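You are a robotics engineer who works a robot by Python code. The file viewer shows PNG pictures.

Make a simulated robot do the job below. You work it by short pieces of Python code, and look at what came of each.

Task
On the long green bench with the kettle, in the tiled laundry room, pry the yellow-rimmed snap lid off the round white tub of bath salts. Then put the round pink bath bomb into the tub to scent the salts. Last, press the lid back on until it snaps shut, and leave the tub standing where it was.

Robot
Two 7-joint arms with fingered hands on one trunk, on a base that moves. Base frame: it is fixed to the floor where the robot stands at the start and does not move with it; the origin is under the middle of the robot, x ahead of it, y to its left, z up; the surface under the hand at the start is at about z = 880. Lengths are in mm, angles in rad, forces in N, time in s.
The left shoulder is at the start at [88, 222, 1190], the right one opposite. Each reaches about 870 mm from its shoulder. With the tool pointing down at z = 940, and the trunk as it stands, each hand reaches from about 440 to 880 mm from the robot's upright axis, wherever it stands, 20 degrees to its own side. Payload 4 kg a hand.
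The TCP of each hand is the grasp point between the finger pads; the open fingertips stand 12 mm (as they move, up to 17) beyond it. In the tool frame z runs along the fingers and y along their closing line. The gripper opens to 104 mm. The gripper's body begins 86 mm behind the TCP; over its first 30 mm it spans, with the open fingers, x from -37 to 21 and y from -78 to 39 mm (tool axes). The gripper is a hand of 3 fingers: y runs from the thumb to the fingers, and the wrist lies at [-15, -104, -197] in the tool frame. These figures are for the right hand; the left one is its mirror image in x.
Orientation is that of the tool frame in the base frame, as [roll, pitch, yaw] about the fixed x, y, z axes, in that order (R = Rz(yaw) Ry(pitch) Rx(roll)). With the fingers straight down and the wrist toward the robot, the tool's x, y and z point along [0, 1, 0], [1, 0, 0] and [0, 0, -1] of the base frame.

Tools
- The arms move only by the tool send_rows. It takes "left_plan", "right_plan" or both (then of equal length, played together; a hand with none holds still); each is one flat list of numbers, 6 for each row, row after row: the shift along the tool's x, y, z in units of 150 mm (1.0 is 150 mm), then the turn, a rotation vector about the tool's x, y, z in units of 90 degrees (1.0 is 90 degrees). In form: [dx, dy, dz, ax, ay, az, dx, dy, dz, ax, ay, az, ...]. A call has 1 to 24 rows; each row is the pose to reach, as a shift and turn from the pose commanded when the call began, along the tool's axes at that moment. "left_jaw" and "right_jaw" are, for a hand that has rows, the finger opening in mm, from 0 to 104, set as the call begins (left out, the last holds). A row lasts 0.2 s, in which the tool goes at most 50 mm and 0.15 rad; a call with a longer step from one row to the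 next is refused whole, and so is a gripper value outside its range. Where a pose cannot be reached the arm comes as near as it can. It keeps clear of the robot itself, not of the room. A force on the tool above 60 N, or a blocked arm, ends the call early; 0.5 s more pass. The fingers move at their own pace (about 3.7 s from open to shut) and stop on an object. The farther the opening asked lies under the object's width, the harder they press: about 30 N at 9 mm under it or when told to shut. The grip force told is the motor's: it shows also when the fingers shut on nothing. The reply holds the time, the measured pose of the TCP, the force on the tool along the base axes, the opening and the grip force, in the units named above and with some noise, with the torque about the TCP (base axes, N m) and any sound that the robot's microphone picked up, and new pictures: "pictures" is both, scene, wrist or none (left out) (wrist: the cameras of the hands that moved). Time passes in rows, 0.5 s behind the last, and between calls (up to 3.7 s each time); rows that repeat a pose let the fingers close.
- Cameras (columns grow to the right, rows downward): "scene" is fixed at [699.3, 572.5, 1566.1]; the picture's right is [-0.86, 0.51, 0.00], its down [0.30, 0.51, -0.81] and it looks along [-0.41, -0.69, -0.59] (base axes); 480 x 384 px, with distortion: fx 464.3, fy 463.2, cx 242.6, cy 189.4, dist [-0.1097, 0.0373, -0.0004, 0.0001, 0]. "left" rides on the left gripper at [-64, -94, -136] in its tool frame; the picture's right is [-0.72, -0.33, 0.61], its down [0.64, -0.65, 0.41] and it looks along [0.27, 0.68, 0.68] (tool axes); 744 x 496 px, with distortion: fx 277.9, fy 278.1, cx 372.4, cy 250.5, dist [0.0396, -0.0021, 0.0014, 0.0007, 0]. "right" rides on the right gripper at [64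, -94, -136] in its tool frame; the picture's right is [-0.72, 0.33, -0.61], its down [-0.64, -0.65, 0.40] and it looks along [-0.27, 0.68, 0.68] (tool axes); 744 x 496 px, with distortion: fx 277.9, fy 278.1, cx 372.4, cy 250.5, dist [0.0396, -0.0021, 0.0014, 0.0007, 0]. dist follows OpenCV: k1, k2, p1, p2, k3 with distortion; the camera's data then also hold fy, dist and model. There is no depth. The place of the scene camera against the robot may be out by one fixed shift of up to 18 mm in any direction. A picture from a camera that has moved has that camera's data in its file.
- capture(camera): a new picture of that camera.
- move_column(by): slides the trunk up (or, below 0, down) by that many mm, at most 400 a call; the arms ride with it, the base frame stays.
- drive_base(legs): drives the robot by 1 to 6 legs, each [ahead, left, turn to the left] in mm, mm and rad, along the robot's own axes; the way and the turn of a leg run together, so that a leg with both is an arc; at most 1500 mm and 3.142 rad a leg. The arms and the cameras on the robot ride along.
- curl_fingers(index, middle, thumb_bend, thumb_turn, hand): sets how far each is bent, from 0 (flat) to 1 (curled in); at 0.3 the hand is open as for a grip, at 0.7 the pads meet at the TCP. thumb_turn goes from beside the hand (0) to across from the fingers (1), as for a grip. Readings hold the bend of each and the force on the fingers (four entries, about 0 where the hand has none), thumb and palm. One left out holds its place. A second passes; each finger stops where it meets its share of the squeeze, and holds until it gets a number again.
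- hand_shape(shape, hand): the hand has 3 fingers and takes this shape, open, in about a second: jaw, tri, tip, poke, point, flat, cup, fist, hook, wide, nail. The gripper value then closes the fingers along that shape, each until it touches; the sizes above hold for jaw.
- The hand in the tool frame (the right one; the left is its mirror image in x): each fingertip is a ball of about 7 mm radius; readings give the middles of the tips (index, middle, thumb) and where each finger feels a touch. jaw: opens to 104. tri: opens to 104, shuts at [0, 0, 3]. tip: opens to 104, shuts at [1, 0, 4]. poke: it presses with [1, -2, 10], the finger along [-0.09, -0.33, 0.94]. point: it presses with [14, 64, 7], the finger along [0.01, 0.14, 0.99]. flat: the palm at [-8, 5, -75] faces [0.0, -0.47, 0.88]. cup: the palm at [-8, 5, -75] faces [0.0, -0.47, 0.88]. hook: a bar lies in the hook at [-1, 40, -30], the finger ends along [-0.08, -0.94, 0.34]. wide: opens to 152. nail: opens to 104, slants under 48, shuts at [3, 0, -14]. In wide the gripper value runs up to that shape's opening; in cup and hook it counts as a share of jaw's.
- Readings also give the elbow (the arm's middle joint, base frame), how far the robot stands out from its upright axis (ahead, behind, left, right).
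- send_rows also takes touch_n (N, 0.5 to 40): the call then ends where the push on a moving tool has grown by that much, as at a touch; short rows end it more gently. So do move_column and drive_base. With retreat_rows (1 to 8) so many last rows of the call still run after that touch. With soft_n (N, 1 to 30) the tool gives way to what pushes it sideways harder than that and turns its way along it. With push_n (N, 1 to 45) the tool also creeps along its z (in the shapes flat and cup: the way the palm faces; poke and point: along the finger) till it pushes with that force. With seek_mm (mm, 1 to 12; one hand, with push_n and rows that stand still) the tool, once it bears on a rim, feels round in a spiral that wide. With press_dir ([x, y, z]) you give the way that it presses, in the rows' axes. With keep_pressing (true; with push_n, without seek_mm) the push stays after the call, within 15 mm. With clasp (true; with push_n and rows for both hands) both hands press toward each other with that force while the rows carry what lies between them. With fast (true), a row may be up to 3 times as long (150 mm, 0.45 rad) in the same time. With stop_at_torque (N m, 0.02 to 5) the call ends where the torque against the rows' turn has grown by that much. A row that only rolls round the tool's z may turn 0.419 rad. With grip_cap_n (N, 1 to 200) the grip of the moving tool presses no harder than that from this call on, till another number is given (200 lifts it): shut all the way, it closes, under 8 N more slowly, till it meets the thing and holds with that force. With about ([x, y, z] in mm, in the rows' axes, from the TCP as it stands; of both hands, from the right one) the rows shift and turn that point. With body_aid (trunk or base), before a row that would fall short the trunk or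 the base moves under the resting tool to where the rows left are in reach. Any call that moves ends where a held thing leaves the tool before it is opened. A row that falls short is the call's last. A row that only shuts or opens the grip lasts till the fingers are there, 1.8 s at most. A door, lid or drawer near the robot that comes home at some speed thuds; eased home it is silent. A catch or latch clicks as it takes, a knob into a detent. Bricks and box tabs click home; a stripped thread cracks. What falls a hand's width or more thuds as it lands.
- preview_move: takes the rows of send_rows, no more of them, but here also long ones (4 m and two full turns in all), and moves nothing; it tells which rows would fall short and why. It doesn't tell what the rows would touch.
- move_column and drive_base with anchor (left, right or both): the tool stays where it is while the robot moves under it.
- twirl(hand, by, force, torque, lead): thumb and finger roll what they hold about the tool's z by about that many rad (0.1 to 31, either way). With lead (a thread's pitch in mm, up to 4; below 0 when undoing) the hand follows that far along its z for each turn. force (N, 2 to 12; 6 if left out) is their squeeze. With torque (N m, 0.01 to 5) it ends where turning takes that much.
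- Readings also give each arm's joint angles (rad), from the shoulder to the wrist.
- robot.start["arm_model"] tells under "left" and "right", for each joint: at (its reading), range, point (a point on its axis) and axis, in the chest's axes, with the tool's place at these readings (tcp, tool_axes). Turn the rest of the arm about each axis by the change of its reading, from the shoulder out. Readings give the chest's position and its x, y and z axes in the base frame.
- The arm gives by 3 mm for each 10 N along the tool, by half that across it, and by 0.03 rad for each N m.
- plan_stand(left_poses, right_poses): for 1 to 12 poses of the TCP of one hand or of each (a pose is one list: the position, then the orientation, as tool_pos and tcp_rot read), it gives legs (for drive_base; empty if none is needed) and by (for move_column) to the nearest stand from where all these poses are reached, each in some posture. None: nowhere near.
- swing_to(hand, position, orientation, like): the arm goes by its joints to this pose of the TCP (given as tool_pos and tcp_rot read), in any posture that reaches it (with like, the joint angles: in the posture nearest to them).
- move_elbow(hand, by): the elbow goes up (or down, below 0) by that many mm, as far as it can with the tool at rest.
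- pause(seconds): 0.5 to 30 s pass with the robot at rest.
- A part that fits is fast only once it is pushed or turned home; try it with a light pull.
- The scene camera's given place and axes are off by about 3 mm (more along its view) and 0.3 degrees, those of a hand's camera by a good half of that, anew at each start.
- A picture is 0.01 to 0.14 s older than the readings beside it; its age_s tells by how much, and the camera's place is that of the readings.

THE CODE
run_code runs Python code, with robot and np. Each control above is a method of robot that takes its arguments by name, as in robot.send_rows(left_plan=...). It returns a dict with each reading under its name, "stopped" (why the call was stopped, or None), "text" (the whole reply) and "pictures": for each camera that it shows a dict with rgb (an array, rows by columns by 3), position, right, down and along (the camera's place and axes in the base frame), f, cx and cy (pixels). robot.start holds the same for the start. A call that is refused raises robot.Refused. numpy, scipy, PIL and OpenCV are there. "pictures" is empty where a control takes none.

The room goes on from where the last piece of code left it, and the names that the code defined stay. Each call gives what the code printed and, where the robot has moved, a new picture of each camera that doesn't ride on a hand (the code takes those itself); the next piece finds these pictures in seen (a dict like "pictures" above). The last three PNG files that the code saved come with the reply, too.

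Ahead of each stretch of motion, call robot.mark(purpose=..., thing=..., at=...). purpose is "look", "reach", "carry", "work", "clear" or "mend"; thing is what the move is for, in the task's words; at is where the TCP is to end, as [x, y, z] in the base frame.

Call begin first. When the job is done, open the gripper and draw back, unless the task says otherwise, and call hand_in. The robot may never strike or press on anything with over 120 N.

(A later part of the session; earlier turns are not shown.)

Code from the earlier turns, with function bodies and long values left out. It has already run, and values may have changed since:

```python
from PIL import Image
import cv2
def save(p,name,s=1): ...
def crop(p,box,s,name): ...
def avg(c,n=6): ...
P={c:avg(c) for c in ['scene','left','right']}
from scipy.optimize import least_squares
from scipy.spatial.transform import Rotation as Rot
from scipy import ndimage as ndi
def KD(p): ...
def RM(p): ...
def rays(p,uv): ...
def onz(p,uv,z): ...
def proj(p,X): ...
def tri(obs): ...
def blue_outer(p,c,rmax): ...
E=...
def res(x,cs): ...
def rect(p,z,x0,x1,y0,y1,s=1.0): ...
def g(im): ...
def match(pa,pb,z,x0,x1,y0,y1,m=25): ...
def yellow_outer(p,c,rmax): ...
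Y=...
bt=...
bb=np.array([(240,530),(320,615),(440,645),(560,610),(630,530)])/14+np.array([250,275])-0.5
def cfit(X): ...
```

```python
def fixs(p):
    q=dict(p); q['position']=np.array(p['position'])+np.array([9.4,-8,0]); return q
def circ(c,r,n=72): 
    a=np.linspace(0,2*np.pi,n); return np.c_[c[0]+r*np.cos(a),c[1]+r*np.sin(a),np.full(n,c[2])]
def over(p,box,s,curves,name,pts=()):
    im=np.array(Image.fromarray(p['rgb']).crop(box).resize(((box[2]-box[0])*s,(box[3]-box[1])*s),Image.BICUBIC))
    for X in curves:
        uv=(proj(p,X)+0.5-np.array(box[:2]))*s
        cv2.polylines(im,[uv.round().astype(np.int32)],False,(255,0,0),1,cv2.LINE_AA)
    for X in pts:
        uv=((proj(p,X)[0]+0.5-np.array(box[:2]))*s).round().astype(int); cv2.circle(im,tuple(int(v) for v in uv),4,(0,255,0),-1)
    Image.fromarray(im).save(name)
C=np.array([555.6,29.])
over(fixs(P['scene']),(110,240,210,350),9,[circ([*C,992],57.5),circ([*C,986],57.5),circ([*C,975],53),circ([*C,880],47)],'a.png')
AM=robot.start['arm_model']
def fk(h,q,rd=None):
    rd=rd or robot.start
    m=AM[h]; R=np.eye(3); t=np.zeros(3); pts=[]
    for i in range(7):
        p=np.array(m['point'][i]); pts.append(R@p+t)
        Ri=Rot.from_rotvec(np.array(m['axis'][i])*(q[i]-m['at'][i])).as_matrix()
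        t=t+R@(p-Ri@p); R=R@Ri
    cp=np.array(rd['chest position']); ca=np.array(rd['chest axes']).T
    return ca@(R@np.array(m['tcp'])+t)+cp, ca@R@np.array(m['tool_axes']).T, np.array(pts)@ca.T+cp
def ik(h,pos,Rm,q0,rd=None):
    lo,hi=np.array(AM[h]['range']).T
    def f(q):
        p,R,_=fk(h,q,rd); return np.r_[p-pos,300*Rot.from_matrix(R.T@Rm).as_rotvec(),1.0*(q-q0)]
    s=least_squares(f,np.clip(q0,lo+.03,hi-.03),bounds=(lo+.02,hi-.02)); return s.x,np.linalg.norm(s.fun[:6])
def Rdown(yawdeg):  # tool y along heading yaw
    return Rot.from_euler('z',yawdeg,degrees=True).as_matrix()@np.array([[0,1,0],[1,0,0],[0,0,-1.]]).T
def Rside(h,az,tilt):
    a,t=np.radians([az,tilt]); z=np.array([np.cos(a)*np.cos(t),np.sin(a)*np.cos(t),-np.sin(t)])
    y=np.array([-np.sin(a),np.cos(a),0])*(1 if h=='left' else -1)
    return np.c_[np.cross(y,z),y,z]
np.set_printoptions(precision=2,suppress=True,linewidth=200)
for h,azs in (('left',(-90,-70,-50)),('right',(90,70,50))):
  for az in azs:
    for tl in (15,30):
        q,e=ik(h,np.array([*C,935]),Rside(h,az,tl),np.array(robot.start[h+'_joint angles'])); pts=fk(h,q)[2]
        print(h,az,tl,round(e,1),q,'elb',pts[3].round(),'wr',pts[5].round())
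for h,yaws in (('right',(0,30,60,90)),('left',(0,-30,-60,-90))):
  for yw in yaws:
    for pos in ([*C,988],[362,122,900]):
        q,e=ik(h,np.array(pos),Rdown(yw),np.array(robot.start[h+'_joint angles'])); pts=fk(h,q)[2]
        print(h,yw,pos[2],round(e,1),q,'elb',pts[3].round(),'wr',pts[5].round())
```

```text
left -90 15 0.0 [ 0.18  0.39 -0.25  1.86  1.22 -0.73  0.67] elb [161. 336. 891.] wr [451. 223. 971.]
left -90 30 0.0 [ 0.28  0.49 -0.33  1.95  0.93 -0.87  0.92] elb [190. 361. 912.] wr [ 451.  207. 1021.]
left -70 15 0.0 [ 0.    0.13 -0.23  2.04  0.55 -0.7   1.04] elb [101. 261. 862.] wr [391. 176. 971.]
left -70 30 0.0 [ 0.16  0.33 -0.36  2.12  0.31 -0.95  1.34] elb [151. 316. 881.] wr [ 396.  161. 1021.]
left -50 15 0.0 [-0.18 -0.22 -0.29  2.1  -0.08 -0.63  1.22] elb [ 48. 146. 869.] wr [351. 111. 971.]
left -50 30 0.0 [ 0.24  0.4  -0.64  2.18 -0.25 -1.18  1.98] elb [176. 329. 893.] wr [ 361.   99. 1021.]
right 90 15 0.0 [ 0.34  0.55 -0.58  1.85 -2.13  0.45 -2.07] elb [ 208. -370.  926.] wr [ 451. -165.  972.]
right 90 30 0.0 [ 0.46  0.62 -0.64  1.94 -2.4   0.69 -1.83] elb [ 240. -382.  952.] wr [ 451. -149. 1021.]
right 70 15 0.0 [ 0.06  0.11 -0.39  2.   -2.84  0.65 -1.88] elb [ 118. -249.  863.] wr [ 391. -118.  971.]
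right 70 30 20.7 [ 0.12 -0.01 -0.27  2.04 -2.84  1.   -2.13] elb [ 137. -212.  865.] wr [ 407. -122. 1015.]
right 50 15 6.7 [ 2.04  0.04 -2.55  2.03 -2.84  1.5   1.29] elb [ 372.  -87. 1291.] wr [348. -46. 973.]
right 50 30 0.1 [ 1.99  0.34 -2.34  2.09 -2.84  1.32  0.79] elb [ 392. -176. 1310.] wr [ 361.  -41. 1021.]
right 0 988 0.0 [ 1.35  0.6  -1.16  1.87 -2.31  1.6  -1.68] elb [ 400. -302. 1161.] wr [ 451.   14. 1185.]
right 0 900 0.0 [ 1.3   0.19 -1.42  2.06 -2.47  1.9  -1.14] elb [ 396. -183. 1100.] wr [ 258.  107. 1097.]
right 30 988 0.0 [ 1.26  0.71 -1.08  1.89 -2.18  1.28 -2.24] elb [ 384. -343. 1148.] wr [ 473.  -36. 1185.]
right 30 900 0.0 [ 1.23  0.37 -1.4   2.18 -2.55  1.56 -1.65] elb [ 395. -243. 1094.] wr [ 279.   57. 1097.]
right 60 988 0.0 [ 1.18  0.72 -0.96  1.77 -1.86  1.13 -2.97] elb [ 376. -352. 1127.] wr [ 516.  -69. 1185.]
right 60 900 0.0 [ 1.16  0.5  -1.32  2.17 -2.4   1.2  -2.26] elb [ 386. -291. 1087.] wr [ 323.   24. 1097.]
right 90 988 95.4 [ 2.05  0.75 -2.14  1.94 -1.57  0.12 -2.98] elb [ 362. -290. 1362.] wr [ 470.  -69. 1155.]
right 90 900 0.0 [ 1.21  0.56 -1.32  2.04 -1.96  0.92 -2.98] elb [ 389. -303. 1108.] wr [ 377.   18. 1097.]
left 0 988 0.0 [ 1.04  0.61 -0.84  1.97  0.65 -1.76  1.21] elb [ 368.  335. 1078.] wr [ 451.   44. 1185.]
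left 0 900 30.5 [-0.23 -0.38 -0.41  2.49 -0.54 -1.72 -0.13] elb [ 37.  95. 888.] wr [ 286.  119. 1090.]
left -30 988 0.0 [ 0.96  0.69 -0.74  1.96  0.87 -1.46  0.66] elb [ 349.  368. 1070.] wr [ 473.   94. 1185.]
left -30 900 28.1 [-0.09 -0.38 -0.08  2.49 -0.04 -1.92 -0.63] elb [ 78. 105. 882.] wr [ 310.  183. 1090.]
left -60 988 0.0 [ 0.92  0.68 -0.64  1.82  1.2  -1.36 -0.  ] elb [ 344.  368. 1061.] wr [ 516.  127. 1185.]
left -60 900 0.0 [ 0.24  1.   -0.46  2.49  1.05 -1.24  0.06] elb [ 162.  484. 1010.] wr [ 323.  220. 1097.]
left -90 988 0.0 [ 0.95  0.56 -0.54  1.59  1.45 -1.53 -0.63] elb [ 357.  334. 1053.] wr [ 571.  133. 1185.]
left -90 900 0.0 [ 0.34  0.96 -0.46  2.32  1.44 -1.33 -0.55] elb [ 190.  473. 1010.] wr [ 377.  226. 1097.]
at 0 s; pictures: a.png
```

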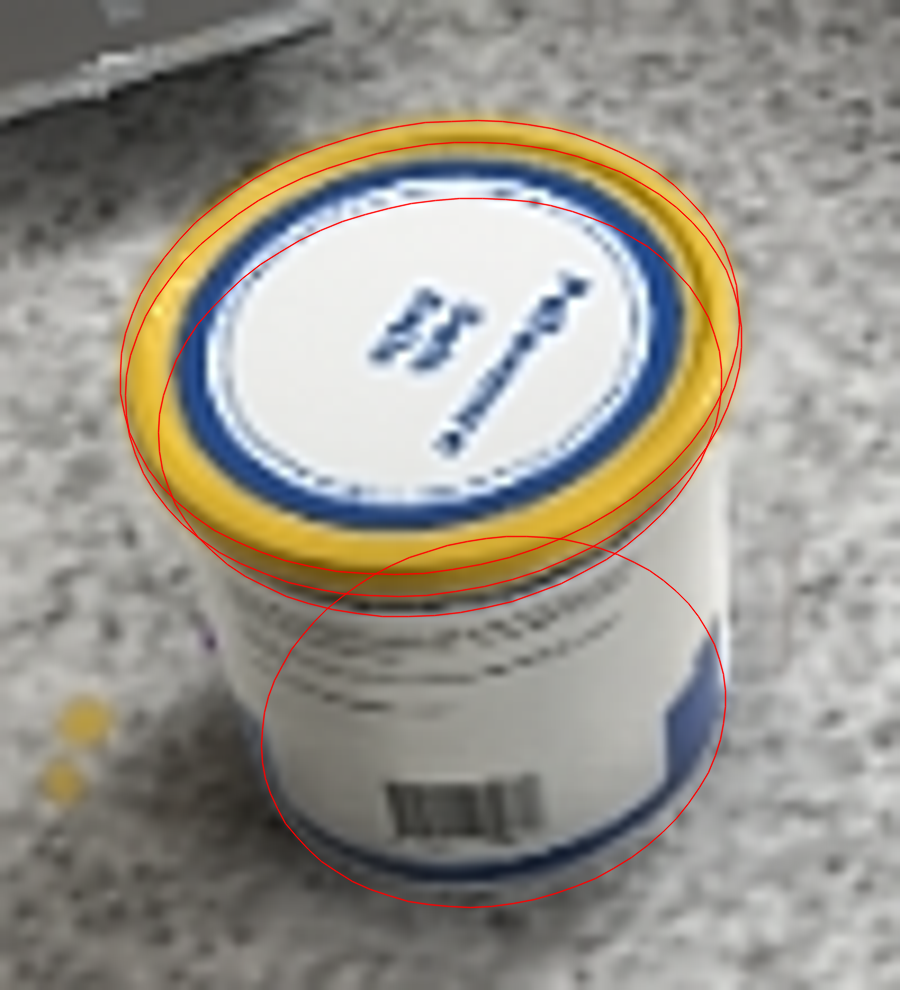

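```python
def pose(rd,h): return np.array(rd[h+'_tool_pos'],float),Rot.from_euler('xyz',rd[h+'_tcp_rot']).as_matrix()
def sideview(p,pos,R,xt,name,s=4,yr=(-130,110),zr=(-200,40)):
    ys=np.arange(yr[0],yr[1],1/s); zs=np.arange(zr[0],zr[1],1/s); Z,Yy=np.meshgrid(zs,ys,indexing='ij')
    X=np.c_[np.full(Z.size,xt),Yy.ravel(),Z.ravel()]@R.T+pos
    uv=proj(p,X).reshape(Z.shape+(2,)).astype(np.float32); im=cv2.remap(p['rgb'],uv[...,0],uv[...,1],cv2.INTER_CUBIC)
    for y in range(-200,200,20):
        if yr[0]<=y<yr[1]: cv2.line(im,((y-yr[0])*s,0),((y-yr[0])*s,im.shape[0]),(255,0,0),1); cv2.putText(im,str(y),((y-yr[0])*s,12),0,.4,(255,255,0),1)
    for z in range(-300,200,20):
        if zr[0]<=z<zr[1]: cv2.line(im,(0,(z-zr[0])*s),(im.shape[1],(z-zr[0])*s),(255,0,0),1); cv2.putText(im,str(z),(0,(z-zr[0])*s),0,.4,(255,255,0),1)
    Image.fromarray(im).save(name)
sideview(fixs(P['scene']),*pose(robot.start,'left'),5,'a.png')
sideview(fixs(P['scene']),*pose(robot.start,'right'),0,'b.png')
# shelf edge
print(tri([(P['left'],(317,117)),(P['scene'],(0,0))])[0]*0)
for c,uv in (('left',[(33,246),(184,0)]),('right',[(470,0),(640,220)]),('scene',[(10,0),(104,380)])):
    d=rays(P[c],uv); n=np.cross(*d); n/=np.linalg.norm(n)
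    print(c,[ (z,round((n@P[c]['position']-n[1]*30-n[2]*z)/n[0])) for z in (1300,1340,1380)])
```

```text
[0. 0. 0.]
left [(1300, -1039), (1340, -241), (1380, 557)]
right [(1300, 1493), (1340, 1024), (1380, 555)]
scene [(1300, 661), (1340, 660), (1380, 659)]
at 0 s; pictures: a.png, b.png
```

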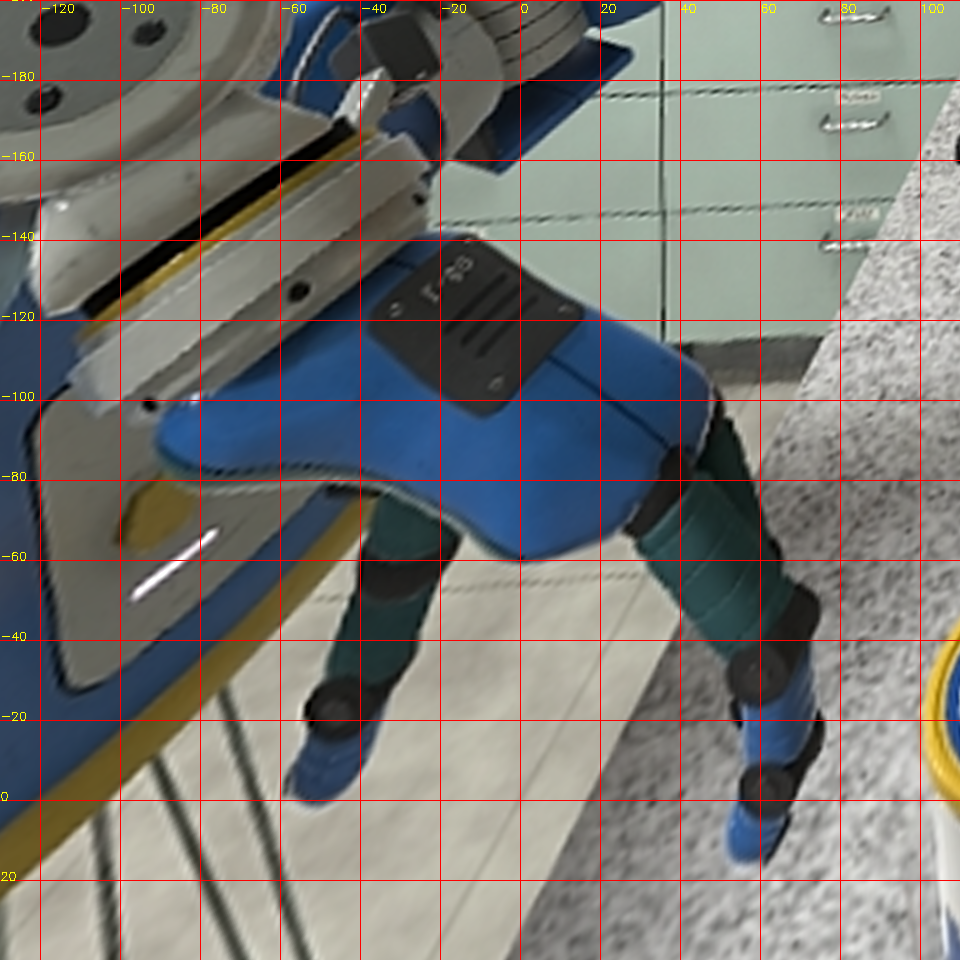

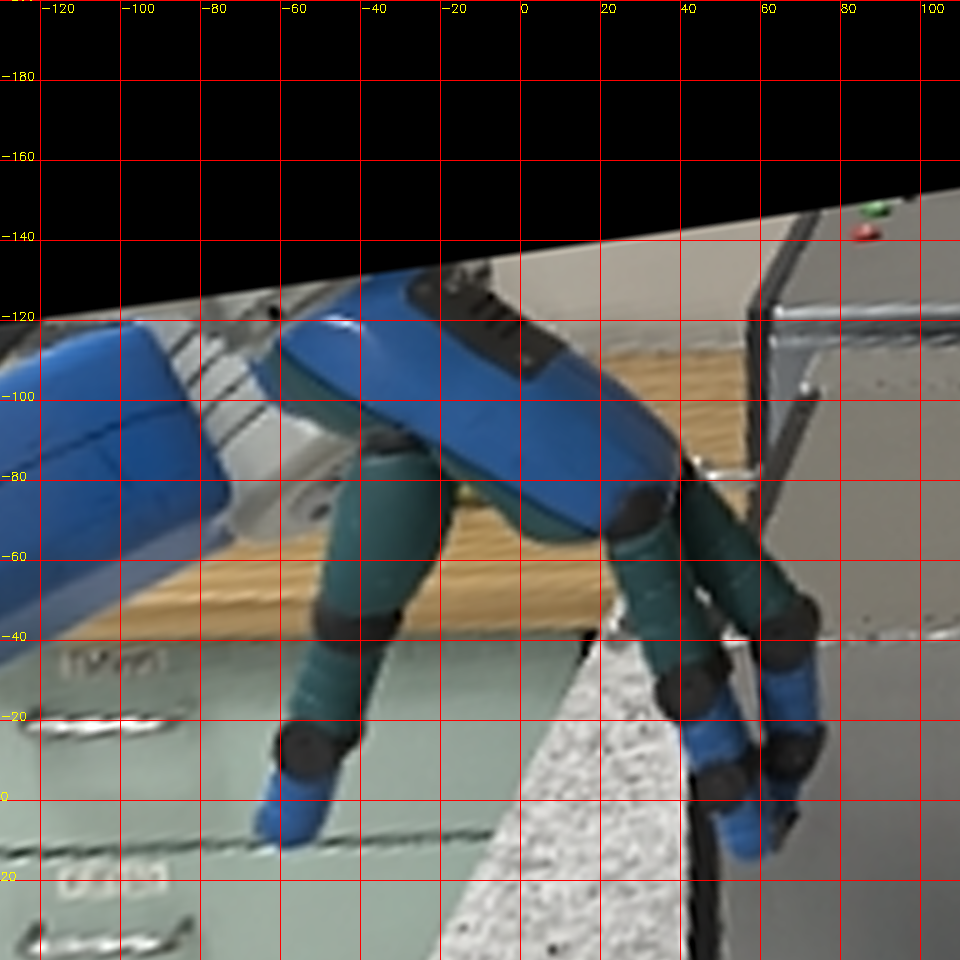

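```python
from scipy.spatial.transform import Slerp
from scipy.interpolate import CubicSpline, PchipInterpolator
CMD={h:pose(robot.start,h) for h in ('left','right')}
LAST=robot.start
def path(start,wps,n,ease=True,ts=None):
    ps=np.array([start[0]]+[w[0] for w in wps],float); Rs=Rot.from_matrix([start[1]]+[w[1] for w in wps])
    if ts is None:
        d=np.maximum(np.linalg.norm(np.diff(ps,axis=0),axis=1)/50,(Rs[:-1].inv()*Rs[1:]).magnitude()/0.15)+1e-6
        ts=np.r_[0,np.cumsum(d)]/d.sum()
    ts=np.array(ts,float); ts[-1]=1
    u=np.arange(1,n+1)/n
    if ease: u=0.4*u+0.6*(0.5-0.5*np.cos(np.pi*u))
    u=np.clip(u,0,1)
    return list(zip(PchipInterpolator(ts,ps)(u),Slerp(ts,Rs)(u).as_matrix()))
def rows(h,poses):
    p0,R0=CMD[h]; out=[]
    for p,R in poses:
        out+=list(R0.T@(p-p0)/150)+list(Rot.from_matrix(R0.T@R).as_rotvec()/(np.pi/2))
    return [float(v) for v in out]
def show(r,hs=('left','right')):
    print('t',r['clock'],'stopped',r['stopped'])
    for h in hs:
        print(h,{k:r[h+'_'+k] for k in ('tool_pos','tcp_rot','force','ft_torque','grip_width','grasp_force','finger forces','fingertips','elbow')})
    for k in r:
        if k not in robot.start: print('  ',k,':',r[k])
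def go(left=None,right=None,**kw):
    global LAST
    a={}
    if left is not None: a['left_plan']=rows('left',left)
    if right is not None: a['right_plan']=rows('right',right)
    r=robot.send_rows(**a,**kw); LAST=r
    for h,pl in (('left',left),('right',right)):
        if pl is not None:
            CMD[h]=pose(r,h) if (r['stopped'] or 'push_n' in kw or 'soft_n' in kw) else pl[-1]
    return r
RL=Rside('left',-80,25); RR=Rdown(20)
GL=np.array([*C,932.]); zh=np.array([np.cos(np.radians(-80)),np.sin(np.radians(-80)),0])
preL=GL-60*zh+np.array([0,0,75])
pl=path(CMD['left'],[(preL,RL),(GL,RL)],16); pr=path(CMD['right'],[(np.array([*C,1060]),RR),(np.array([*C,988]),RR)],16)
r=robot.preview_move(left_plan=rows('left',pl),right_plan=rows('right',pr)); print(r)
for dz in (0,80,150):
    rd=dict(robot.start); rd['chest position']=np.array(rd['chest position'])+[0,0,dz]
    q=np.array(robot.start['left_joint angles'])
    for p,R in path((CMD['left'][0]+[0,0,dz],CMD['left'][1]),[(preL,RL),(GL,RL)],16): q,e=ik('left',p,R,q,rd)
    print(dz,q,e,fk('left',q,rd)[2][3:6].round())
def P6(p,R): return [float(v) for v in (*p,*Rot.from_matrix(R).as_euler('xyz'))]
print(robot.plan_stand(left_poses=[P6(GL,RL),P6([362,122,900],Rdown(-75)),P6([*C,950],Rdown(-50))],right_poses=[P6([*C,988],RR)]))
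```

```text
{'stopped': None, 'text': 'every row is in reach\nleft fingertips at the last pose, as now bent (base frame): [[613.0, 33.0, 938.0], [613.0, 39.0, 922.0], [497.0, 16.0, 933.0]]\nright fingertips at the last pose, as now bent (base frame): [[607.0, 54.0, 986.0], [613.0, 38.0, 985.0], [499.0, 8.0, 987.0]]', 'every row is in reach': '', 'left fingertips at the last pose, as now bent (base frame)': [[613.0, 33.0, 938.0], [613.0, 39.0, 922.0], [497.0, 16.0, 933.0]], 'right fingertips at the last pose, as now bent (base frame)': [[607.0, 54.0, 986.0], [613.0, 38.0, 985.0], [499.0, 8.0, 987.0]], 'pictures': {}}
0 [ 0.17  0.41 -0.33  2.02  0.68 -0.79  1.11] 0.000297074972573292 [[ 157.  341.  892.]
 [ 253.  298.  911.]
 [ 421.  193. 1002.]]
80 [ 0.1   0.37 -0.37  1.85  0.77 -0.6   0.9 ] 0.0003005880366978059 [[ 132.  329.  961.]
 [ 231.  290.  956.]
 [ 421.  193. 1002.]]
150 [ 0.09  0.36 -0.43  1.65  0.96 -0.42  0.66] 0.0006356161714677699 [[ 128.  324. 1029.]
 [ 225.  289. 1001.]
 [ 421.  193. 1002.]]
{'stopped': None, 'text': 'legs: []\nby: 0.0', 'legs': [], 'by': 0.0, 'pictures': {}}
at 0 s; pictures: scene
```

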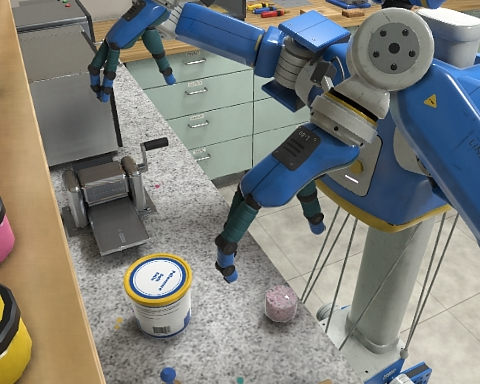

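```python
robot.mark(purpose='reach',thing='round white tub of bath salts and its lid',at=[float(v) for v in GL])
r=robot.move_column(by=130,anchor='both'); show(r)
r=robot.hand_shape(shape='wide',hand='left'); r=robot.hand_shape(shape='wide',hand='right'); show(r)
CMD={h:pose(r,h) for h in ('left','right')}
pl=path(CMD['left'],[(preL,RL)],14); pr=path(CMD['right'],[(np.array([*C,1085]),RR)],14)
r=go(pl,pr,left_jaw=152,right_jaw=140,pictures='both'); show(r)
P1={c:avg(c,4) for c in ['scene','left','right']}
for c in P1: save(P1[c],c+'.png',2)
```

```text
t 2.7 stopped None
left {'tool_pos': [495.8, 278.7, 1232.5], 'tcp_rot': [-3.139, 0.001, 1.57], 'force': [-0.7, 0.8, 0.4], 'ft_torque': [0.05, -0.01, -0.03], 'grip_width': 103.5, 'grasp_force': 0.1, 'finger forces': [0.0, 0.0, 0.1, 0.0, 0.0, 0.1], 'fingertips': [[-6.0, 58.1, 2.5], [10.4, 59.5, 3.9], [0.5, -59.1, 2.6]], 'elbow': [218.8, 507.0, 1272.2]}
right {'tool_pos': [493.8, -129.5, 1261.9], 'tcp_rot': [-3.14, 0.001, 1.571], 'force': [-0.8, 0.3, -0.9], 'ft_torque': [0.01, -0.01, -0.01], 'grip_width': 103.6, 'grasp_force': 0.1, 'finger forces': [0.0, 0.0, 0.0, 0.1, 0.0, 0.0], 'fingertips': [[6.2, 57.5, 3.6], [-10.9, 59.0, 3.9], [-0.1, -59.1, 1.9]], 'elbow': [317.4, -444.2, 1362.5]}
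t 4.5 stopped None
left {'tool_pos': [495.8, 278.7, 1232.8], 'tcp_rot': [-3.139, 0.001, 1.57], 'force': [-0.1, 0.0, -0.1], 'ft_torque': [-0.01, -0.05, -0.02], 'grip_width': 152.1, 'grasp_force': 0.0, 'finger forces': [0.0, 0.0, 0.0, 0.0, 0.0, 0.0], 'fingertips': [[-5.8, 82.4, -13.8], [11.2, 83.1, -12.6], [-0.4, -82.5, -15.6]], 'elbow': [219.0, 510.5, 1268.6]}
right {'tool_pos': [493.7, -129.3, 1262.2], 'tcp_rot': [-3.14, 0.001, 1.571], 'force': [0.1, -0.1, 0.0], 'ft_torque': [-0.03, 0.01, -0.08], 'grip_width': 149.8, 'grasp_force': 0.0, 'finger forces': [0.0, 0.0, 0.0, 0.1, 0.1, 0.1], 'fingertips': [[6.2, 81.7, -13.5], [-11.1, 82.0, -11.7], [3.0, -82.7, -14.0]], 'elbow': [317.4, -444.2, 1362.5]}
t 8.6 stopped None
left {'tool_pos': [542.6, 87.8, 1009.3], 'tcp_rot': [3.129, 1.134, 1.735], 'force': [0.3, -0.4, -0.2], 'ft_torque': [-0.03, -0.01, 0.05], 'grip_width': 152.1, 'grasp_force': 0.0, 'finger forces': [0.0, 0.0, 0.1, 0.0, 0.1, 0.1], 'fingertips': [[-5.8, 82.4, -13.8], [11.2, 83.1, -12.6], [-0.4, -82.5, -15.6]], 'elbow': [115.8, 379.5, 1029.2]}
right {'tool_pos': [553.7, 29.0, 1086.6], 'tcp_rot': [-3.139, 0.0, 1.916], 'force': [0.0, 0.0, 0.3], 'ft_torque': [-0.01, -0.01, 0.03], 'grip_width': 140.5, 'grasp_force': 0.0, 'finger forces': [0.0, 0.0, 0.0, 0.1, 0.1, 0.1], 'fingertips': [[6.2, 76.2, -8.4], [-11.6, 77.9, -8.0], [0.3, -78.6, -9.1]], 'elbow': [382.9, -335.8, 1266.9]}
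   left joints allow a turn about the tool's z of : [0.175, -2.443]
   right joints allow a turn about the tool's z of : [5.934, -0.698]
at 9 s; pictures: scene, scene.png, left.png, right.png
```

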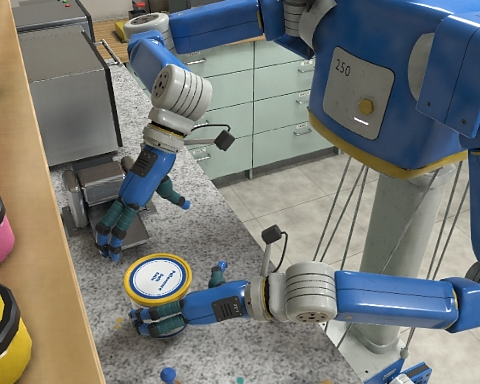

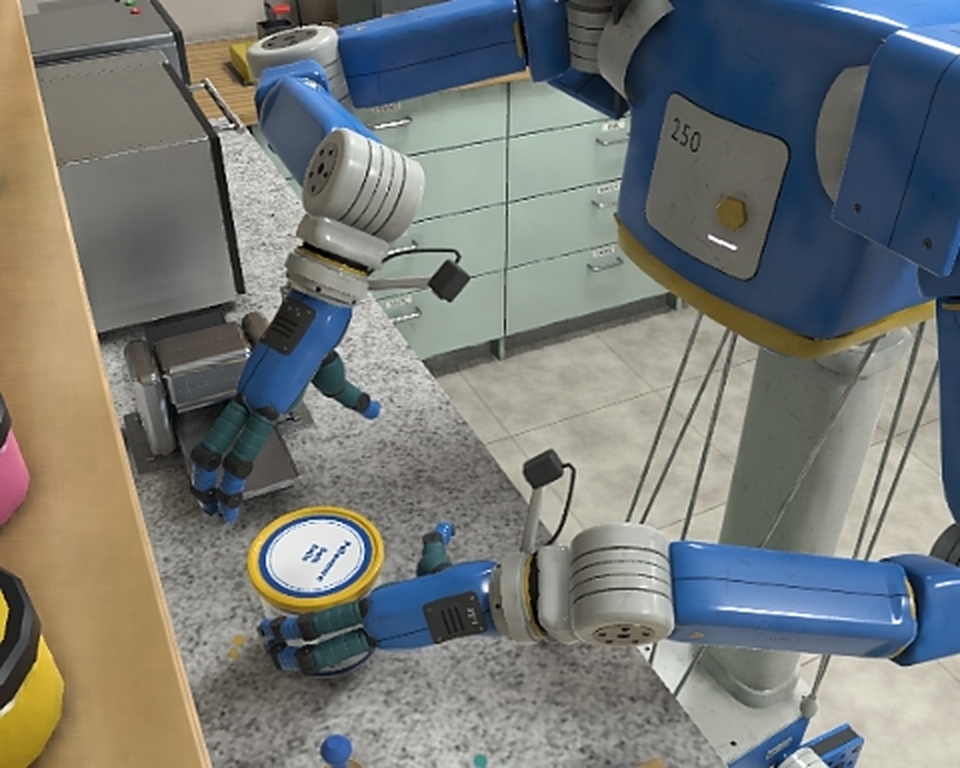

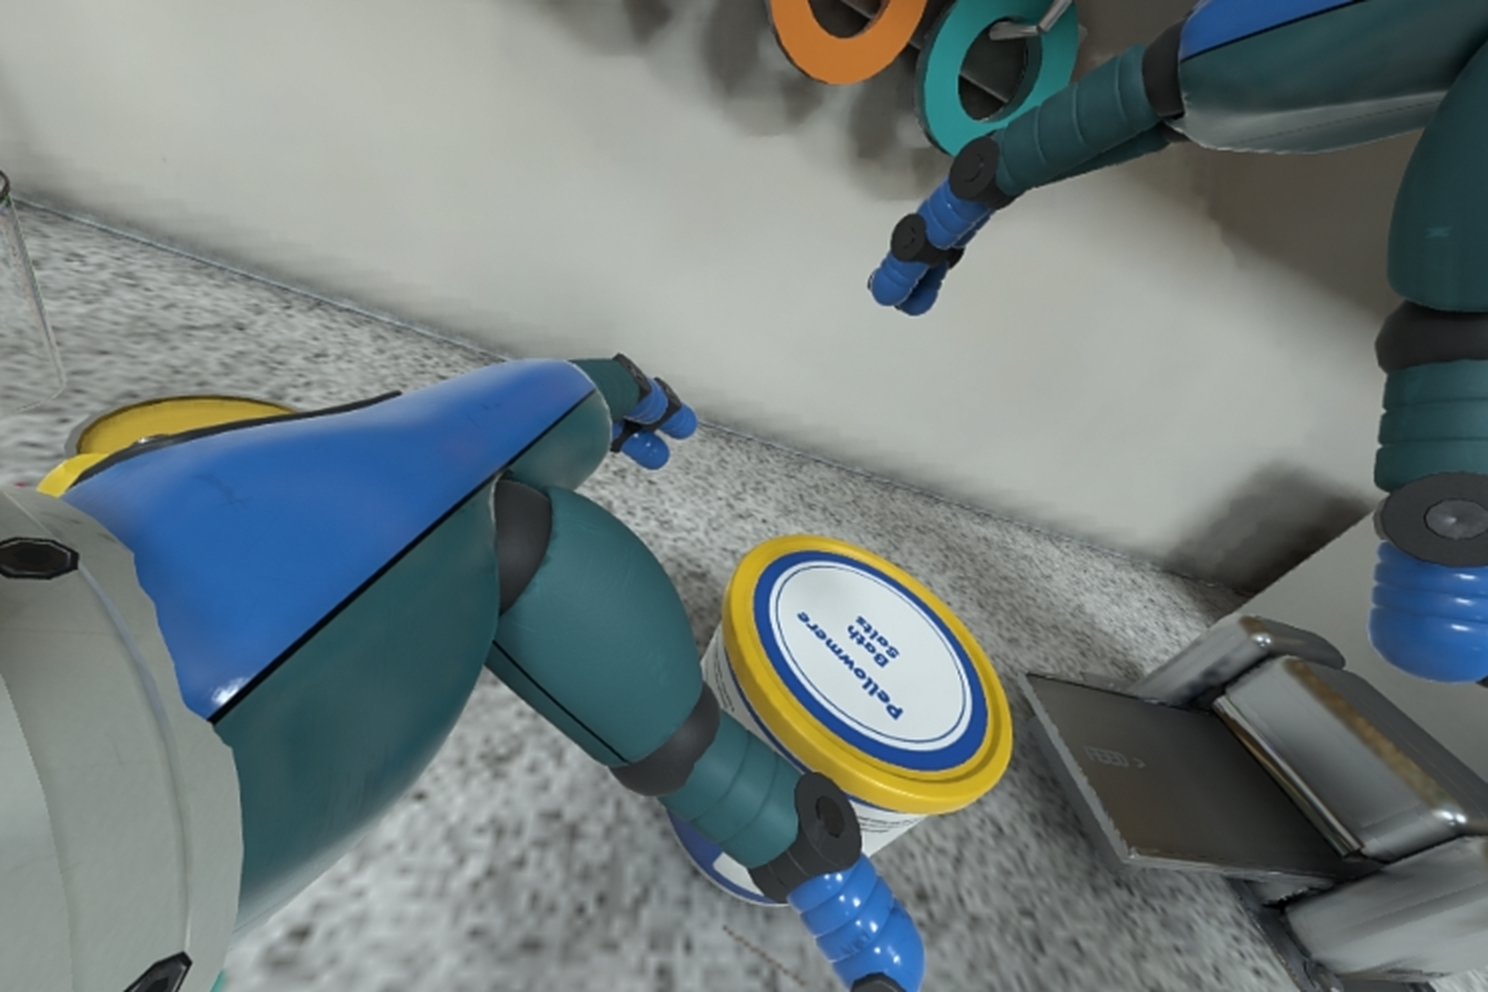

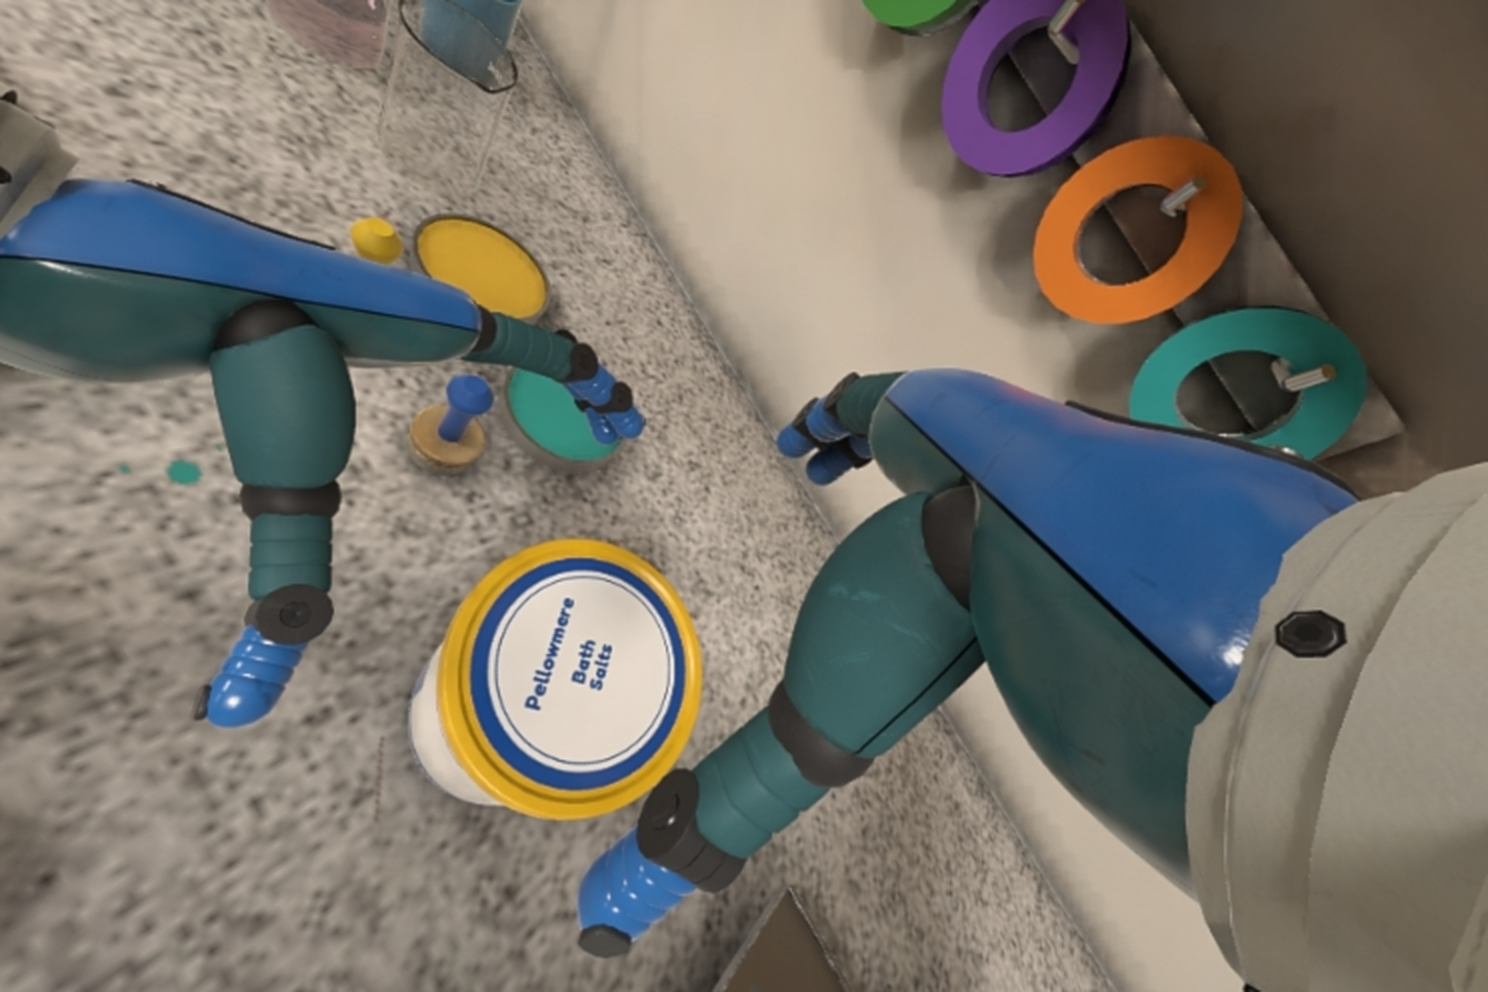

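```python
def ring_pts(p,c,R=np.eye(3),r0=44.5,r1=52,n=120):
    # blue->yellow edge, searched radially in the lid's plane
    im=p['rgb'].astype(float); s=im[...,2]-im[...,0]; lum=im[...,0]*0.5+im[...,1]*0.5; pts=[]
    t=np.arange(r0,r1,0.1)
    for a in np.linspace(0,2*np.pi,n,endpoint=False):
        uv=proj(p,np.array(c)+np.outer(t,R@[np.cos(a),np.sin(a),0]))
        if uv.min()<1 or uv[:,0].max()>im.shape[1]-2 or uv[:,1].max()>im.shape[0]-2: continue
        v=ndi.map_coordinates(s,[uv[:,1],uv[:,0]],order=1); L=ndi.map_coordinates(lum,[uv[:,1],uv[:,0]],order=1)
        i=np.where(v<-90)[0]
        if len(i)==0 or i[0]<3: continue
        i=i[0]; j=int(np.argmax(v[:i]))
        if v[j]<45: continue
        th=(L[j]+L[i:i+15].max())/2; k=i
        while k>j and L[k]>th: k-=1
        pts.append((uv[k]+uv[min(k+1,len(uv)-1)])/2)
    return np.array(pts)
obs=[(P[c],ring_pts(P[c],[*C,992],r0=42,r1=56),c+'0') for c in ('left','right')]+[(P1[c],ring_pts(P1[c],[*C,992],r0=42,r1=56),c+'1') for c in ('left','right')]
for p,e,n in obs:
    print(n,len(e),[ (z,cfit(onz(p,e,z))) for z in (989,992,995)])
f=least_squares(lambda x:np.concatenate([np.linalg.norm(onz(p,e,x[2])[:,:2]-x[:2],axis=1)-x[3] for p,e,n in obs]),[*C,992,48],loss='soft_l1'); print(f.x,np.std(f.fun))
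c=f.x
cv=[circ([*c[:2],c[2]],c[3]),circ([*c[:2],c[2]],57.5),circ([*c[:2],c[2]-8],57.5),circ([*c[:2],880],47),circ([*c[:2],960],53)]
over(P1['left'],(320,255,520,465),5,cv,'a.png')
over(P1['right'],(195,260,365,420),6,cv,'b.png')
crop(P1['left'],(320,255,520,465),5,'c.png')
```

```text
left0 99 [(989, array([557.6,  27.4,  49.1])), (992, array([556.3,  28.9,  48.7])), (995, array([555.1,  30.3,  48.3]))]
right0 120 [(989, array([556.3,  29.7,  47.9])), (992, array([555.2,  29. ,  47.5])), (995, array([554. ,  28.3,  47.2]))]
left1 120 [(989, array([557.6,  29.7,  49.7])), (992, array([554.9,  32.7,  48.6])), (995, array([552.2,  35.6,  47.5]))]
right1 120 [(989, array([555.1,  30.6,  47.7])), (992, array([553.7,  30.9,  47.1])), (995, array([552.2,  31.2,  46.5]))]
[555.95  29.79 990.29  48.17] 1.3204895201865876
at 9 s; pictures: a.png, b.png, c.png
```

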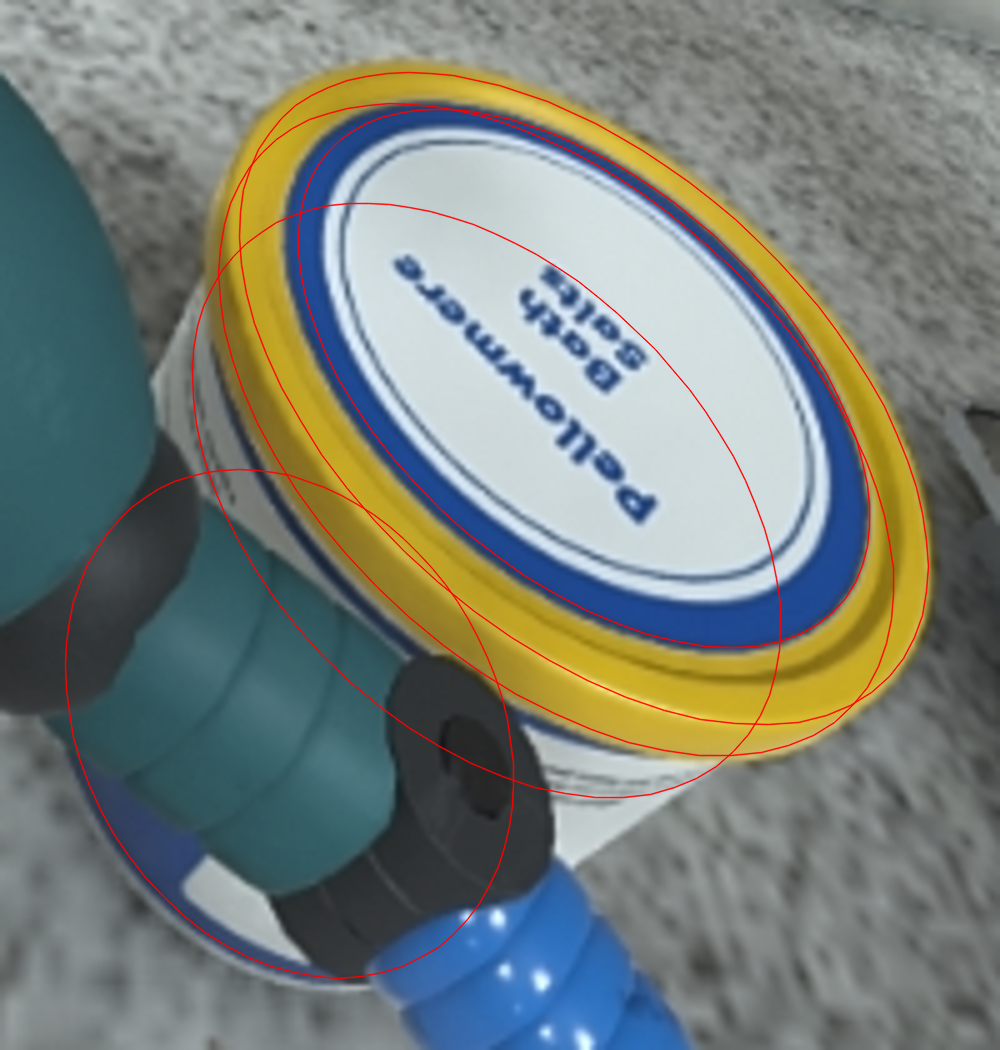

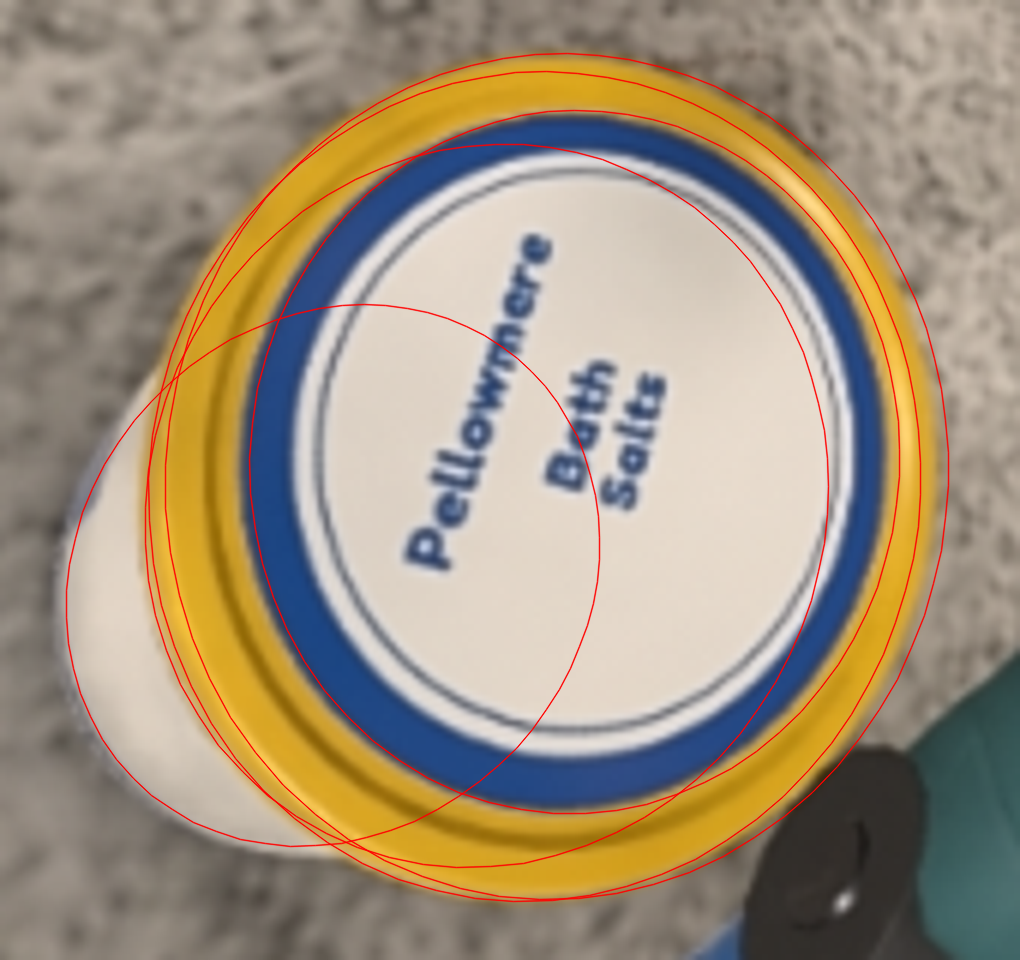

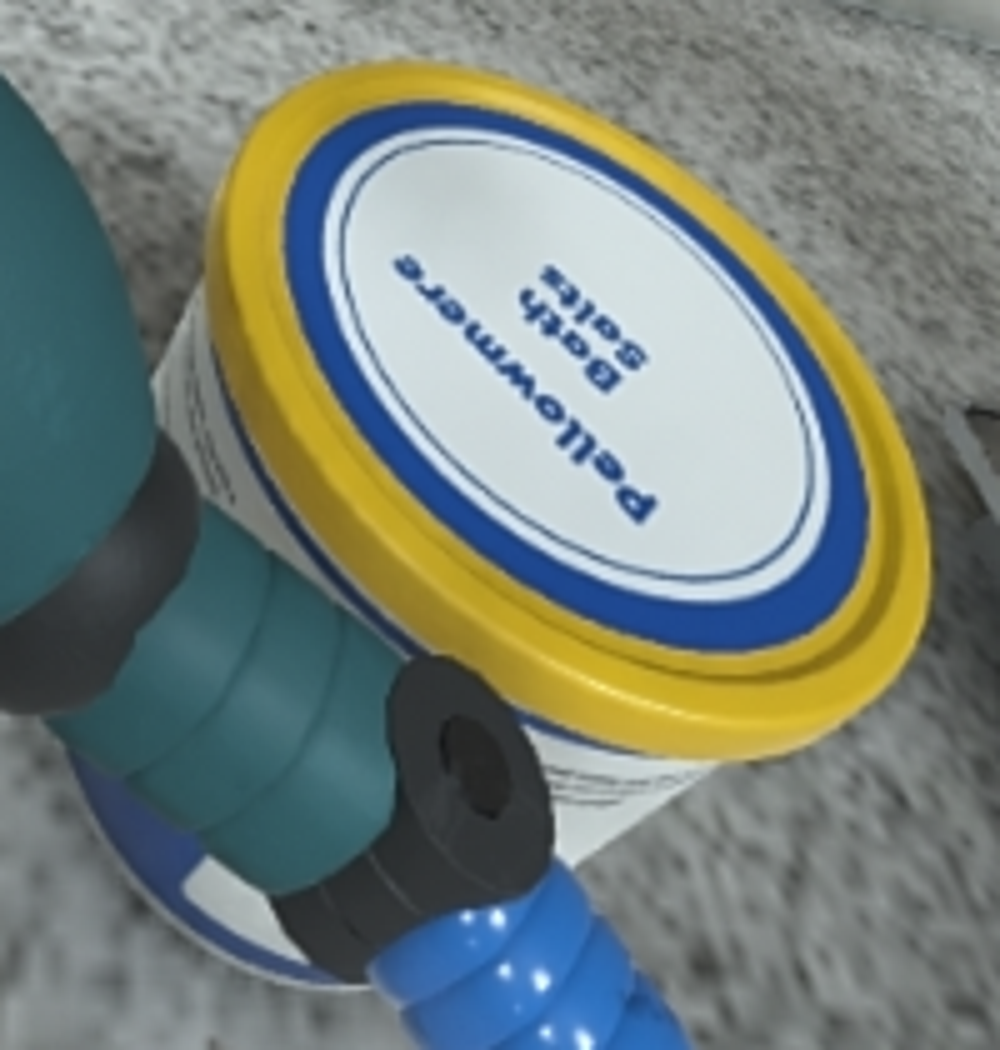

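```python
C=np.array([555.0,30.5])
CMD={h:pose(LAST,h) for h in ('left','right')}
GL=np.array([*C,931.]); GR=np.array([*C,986.])+1.3*RR[:,0]
robot.mark(purpose='reach',thing='round white tub of bath salts and its yellow-rimmed snap lid',at=[float(v) for v in GR])
pl=path(CMD['left'],[(GL-26*zh+[0,0,24],RL),(GL,RL)],8); pr=path(CMD['right'],[(GR,RR)],8)
r=go(pl,pr,left_jaw=136,right_jaw=130); show(r)
P2={c:avg(c,4) for c in ['scene','left','right']}
crop(P2['scene'],(90,160,330,370),4,'scene.png')
for c in ('left','right'): save(P2[c],c+'.png',2)
```

```text
t 10.6 stopped None
left {'tool_pos': [557.5, 29.2, 929.9], 'tcp_rot': [-3.131, 1.132, 1.755], 'force': [-0.7, -0.5, 0.0], 'ft_torque': [0.02, 0.02, -0.04], 'grip_width': 136.4, 'grasp_force': 0.1, 'finger forces': [0.0, 0.1, 0.0, 0.0, 0.1, 0.0], 'fingertips': [[-6.4, 73.7, -8.2], [11.8, 75.1, -6.4], [-0.3, -75.7, -7.7]], 'elbow': [128.5, 333.3, 1013.9]}
right {'tool_pos': [556.8, 30.6, 985.3], 'tcp_rot': [3.137, 0.002, 1.925], 'force': [-0.1, -0.3, 0.4], 'ft_torque': [0.02, -0.01, 0.01], 'grip_width': 129.8, 'grasp_force': 0.1, 'finger forces': [0.0, 0.0, 0.0, 0.1, 0.0, 0.0], 'fingertips': [[5.4, 72.2, -5.3], [-10.4, 72.2, -4.4], [-0.1, -72.0, -6.4]], 'elbow': [369.9, -327.2, 1210.7]}
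   left joints allow a turn about the tool's z of : [0.175, -2.793]
   right joints allow a turn about the tool's z of : [2.793, -0.698]
at 11 s; pictures: scene, scene.png, left.png, right.png
```

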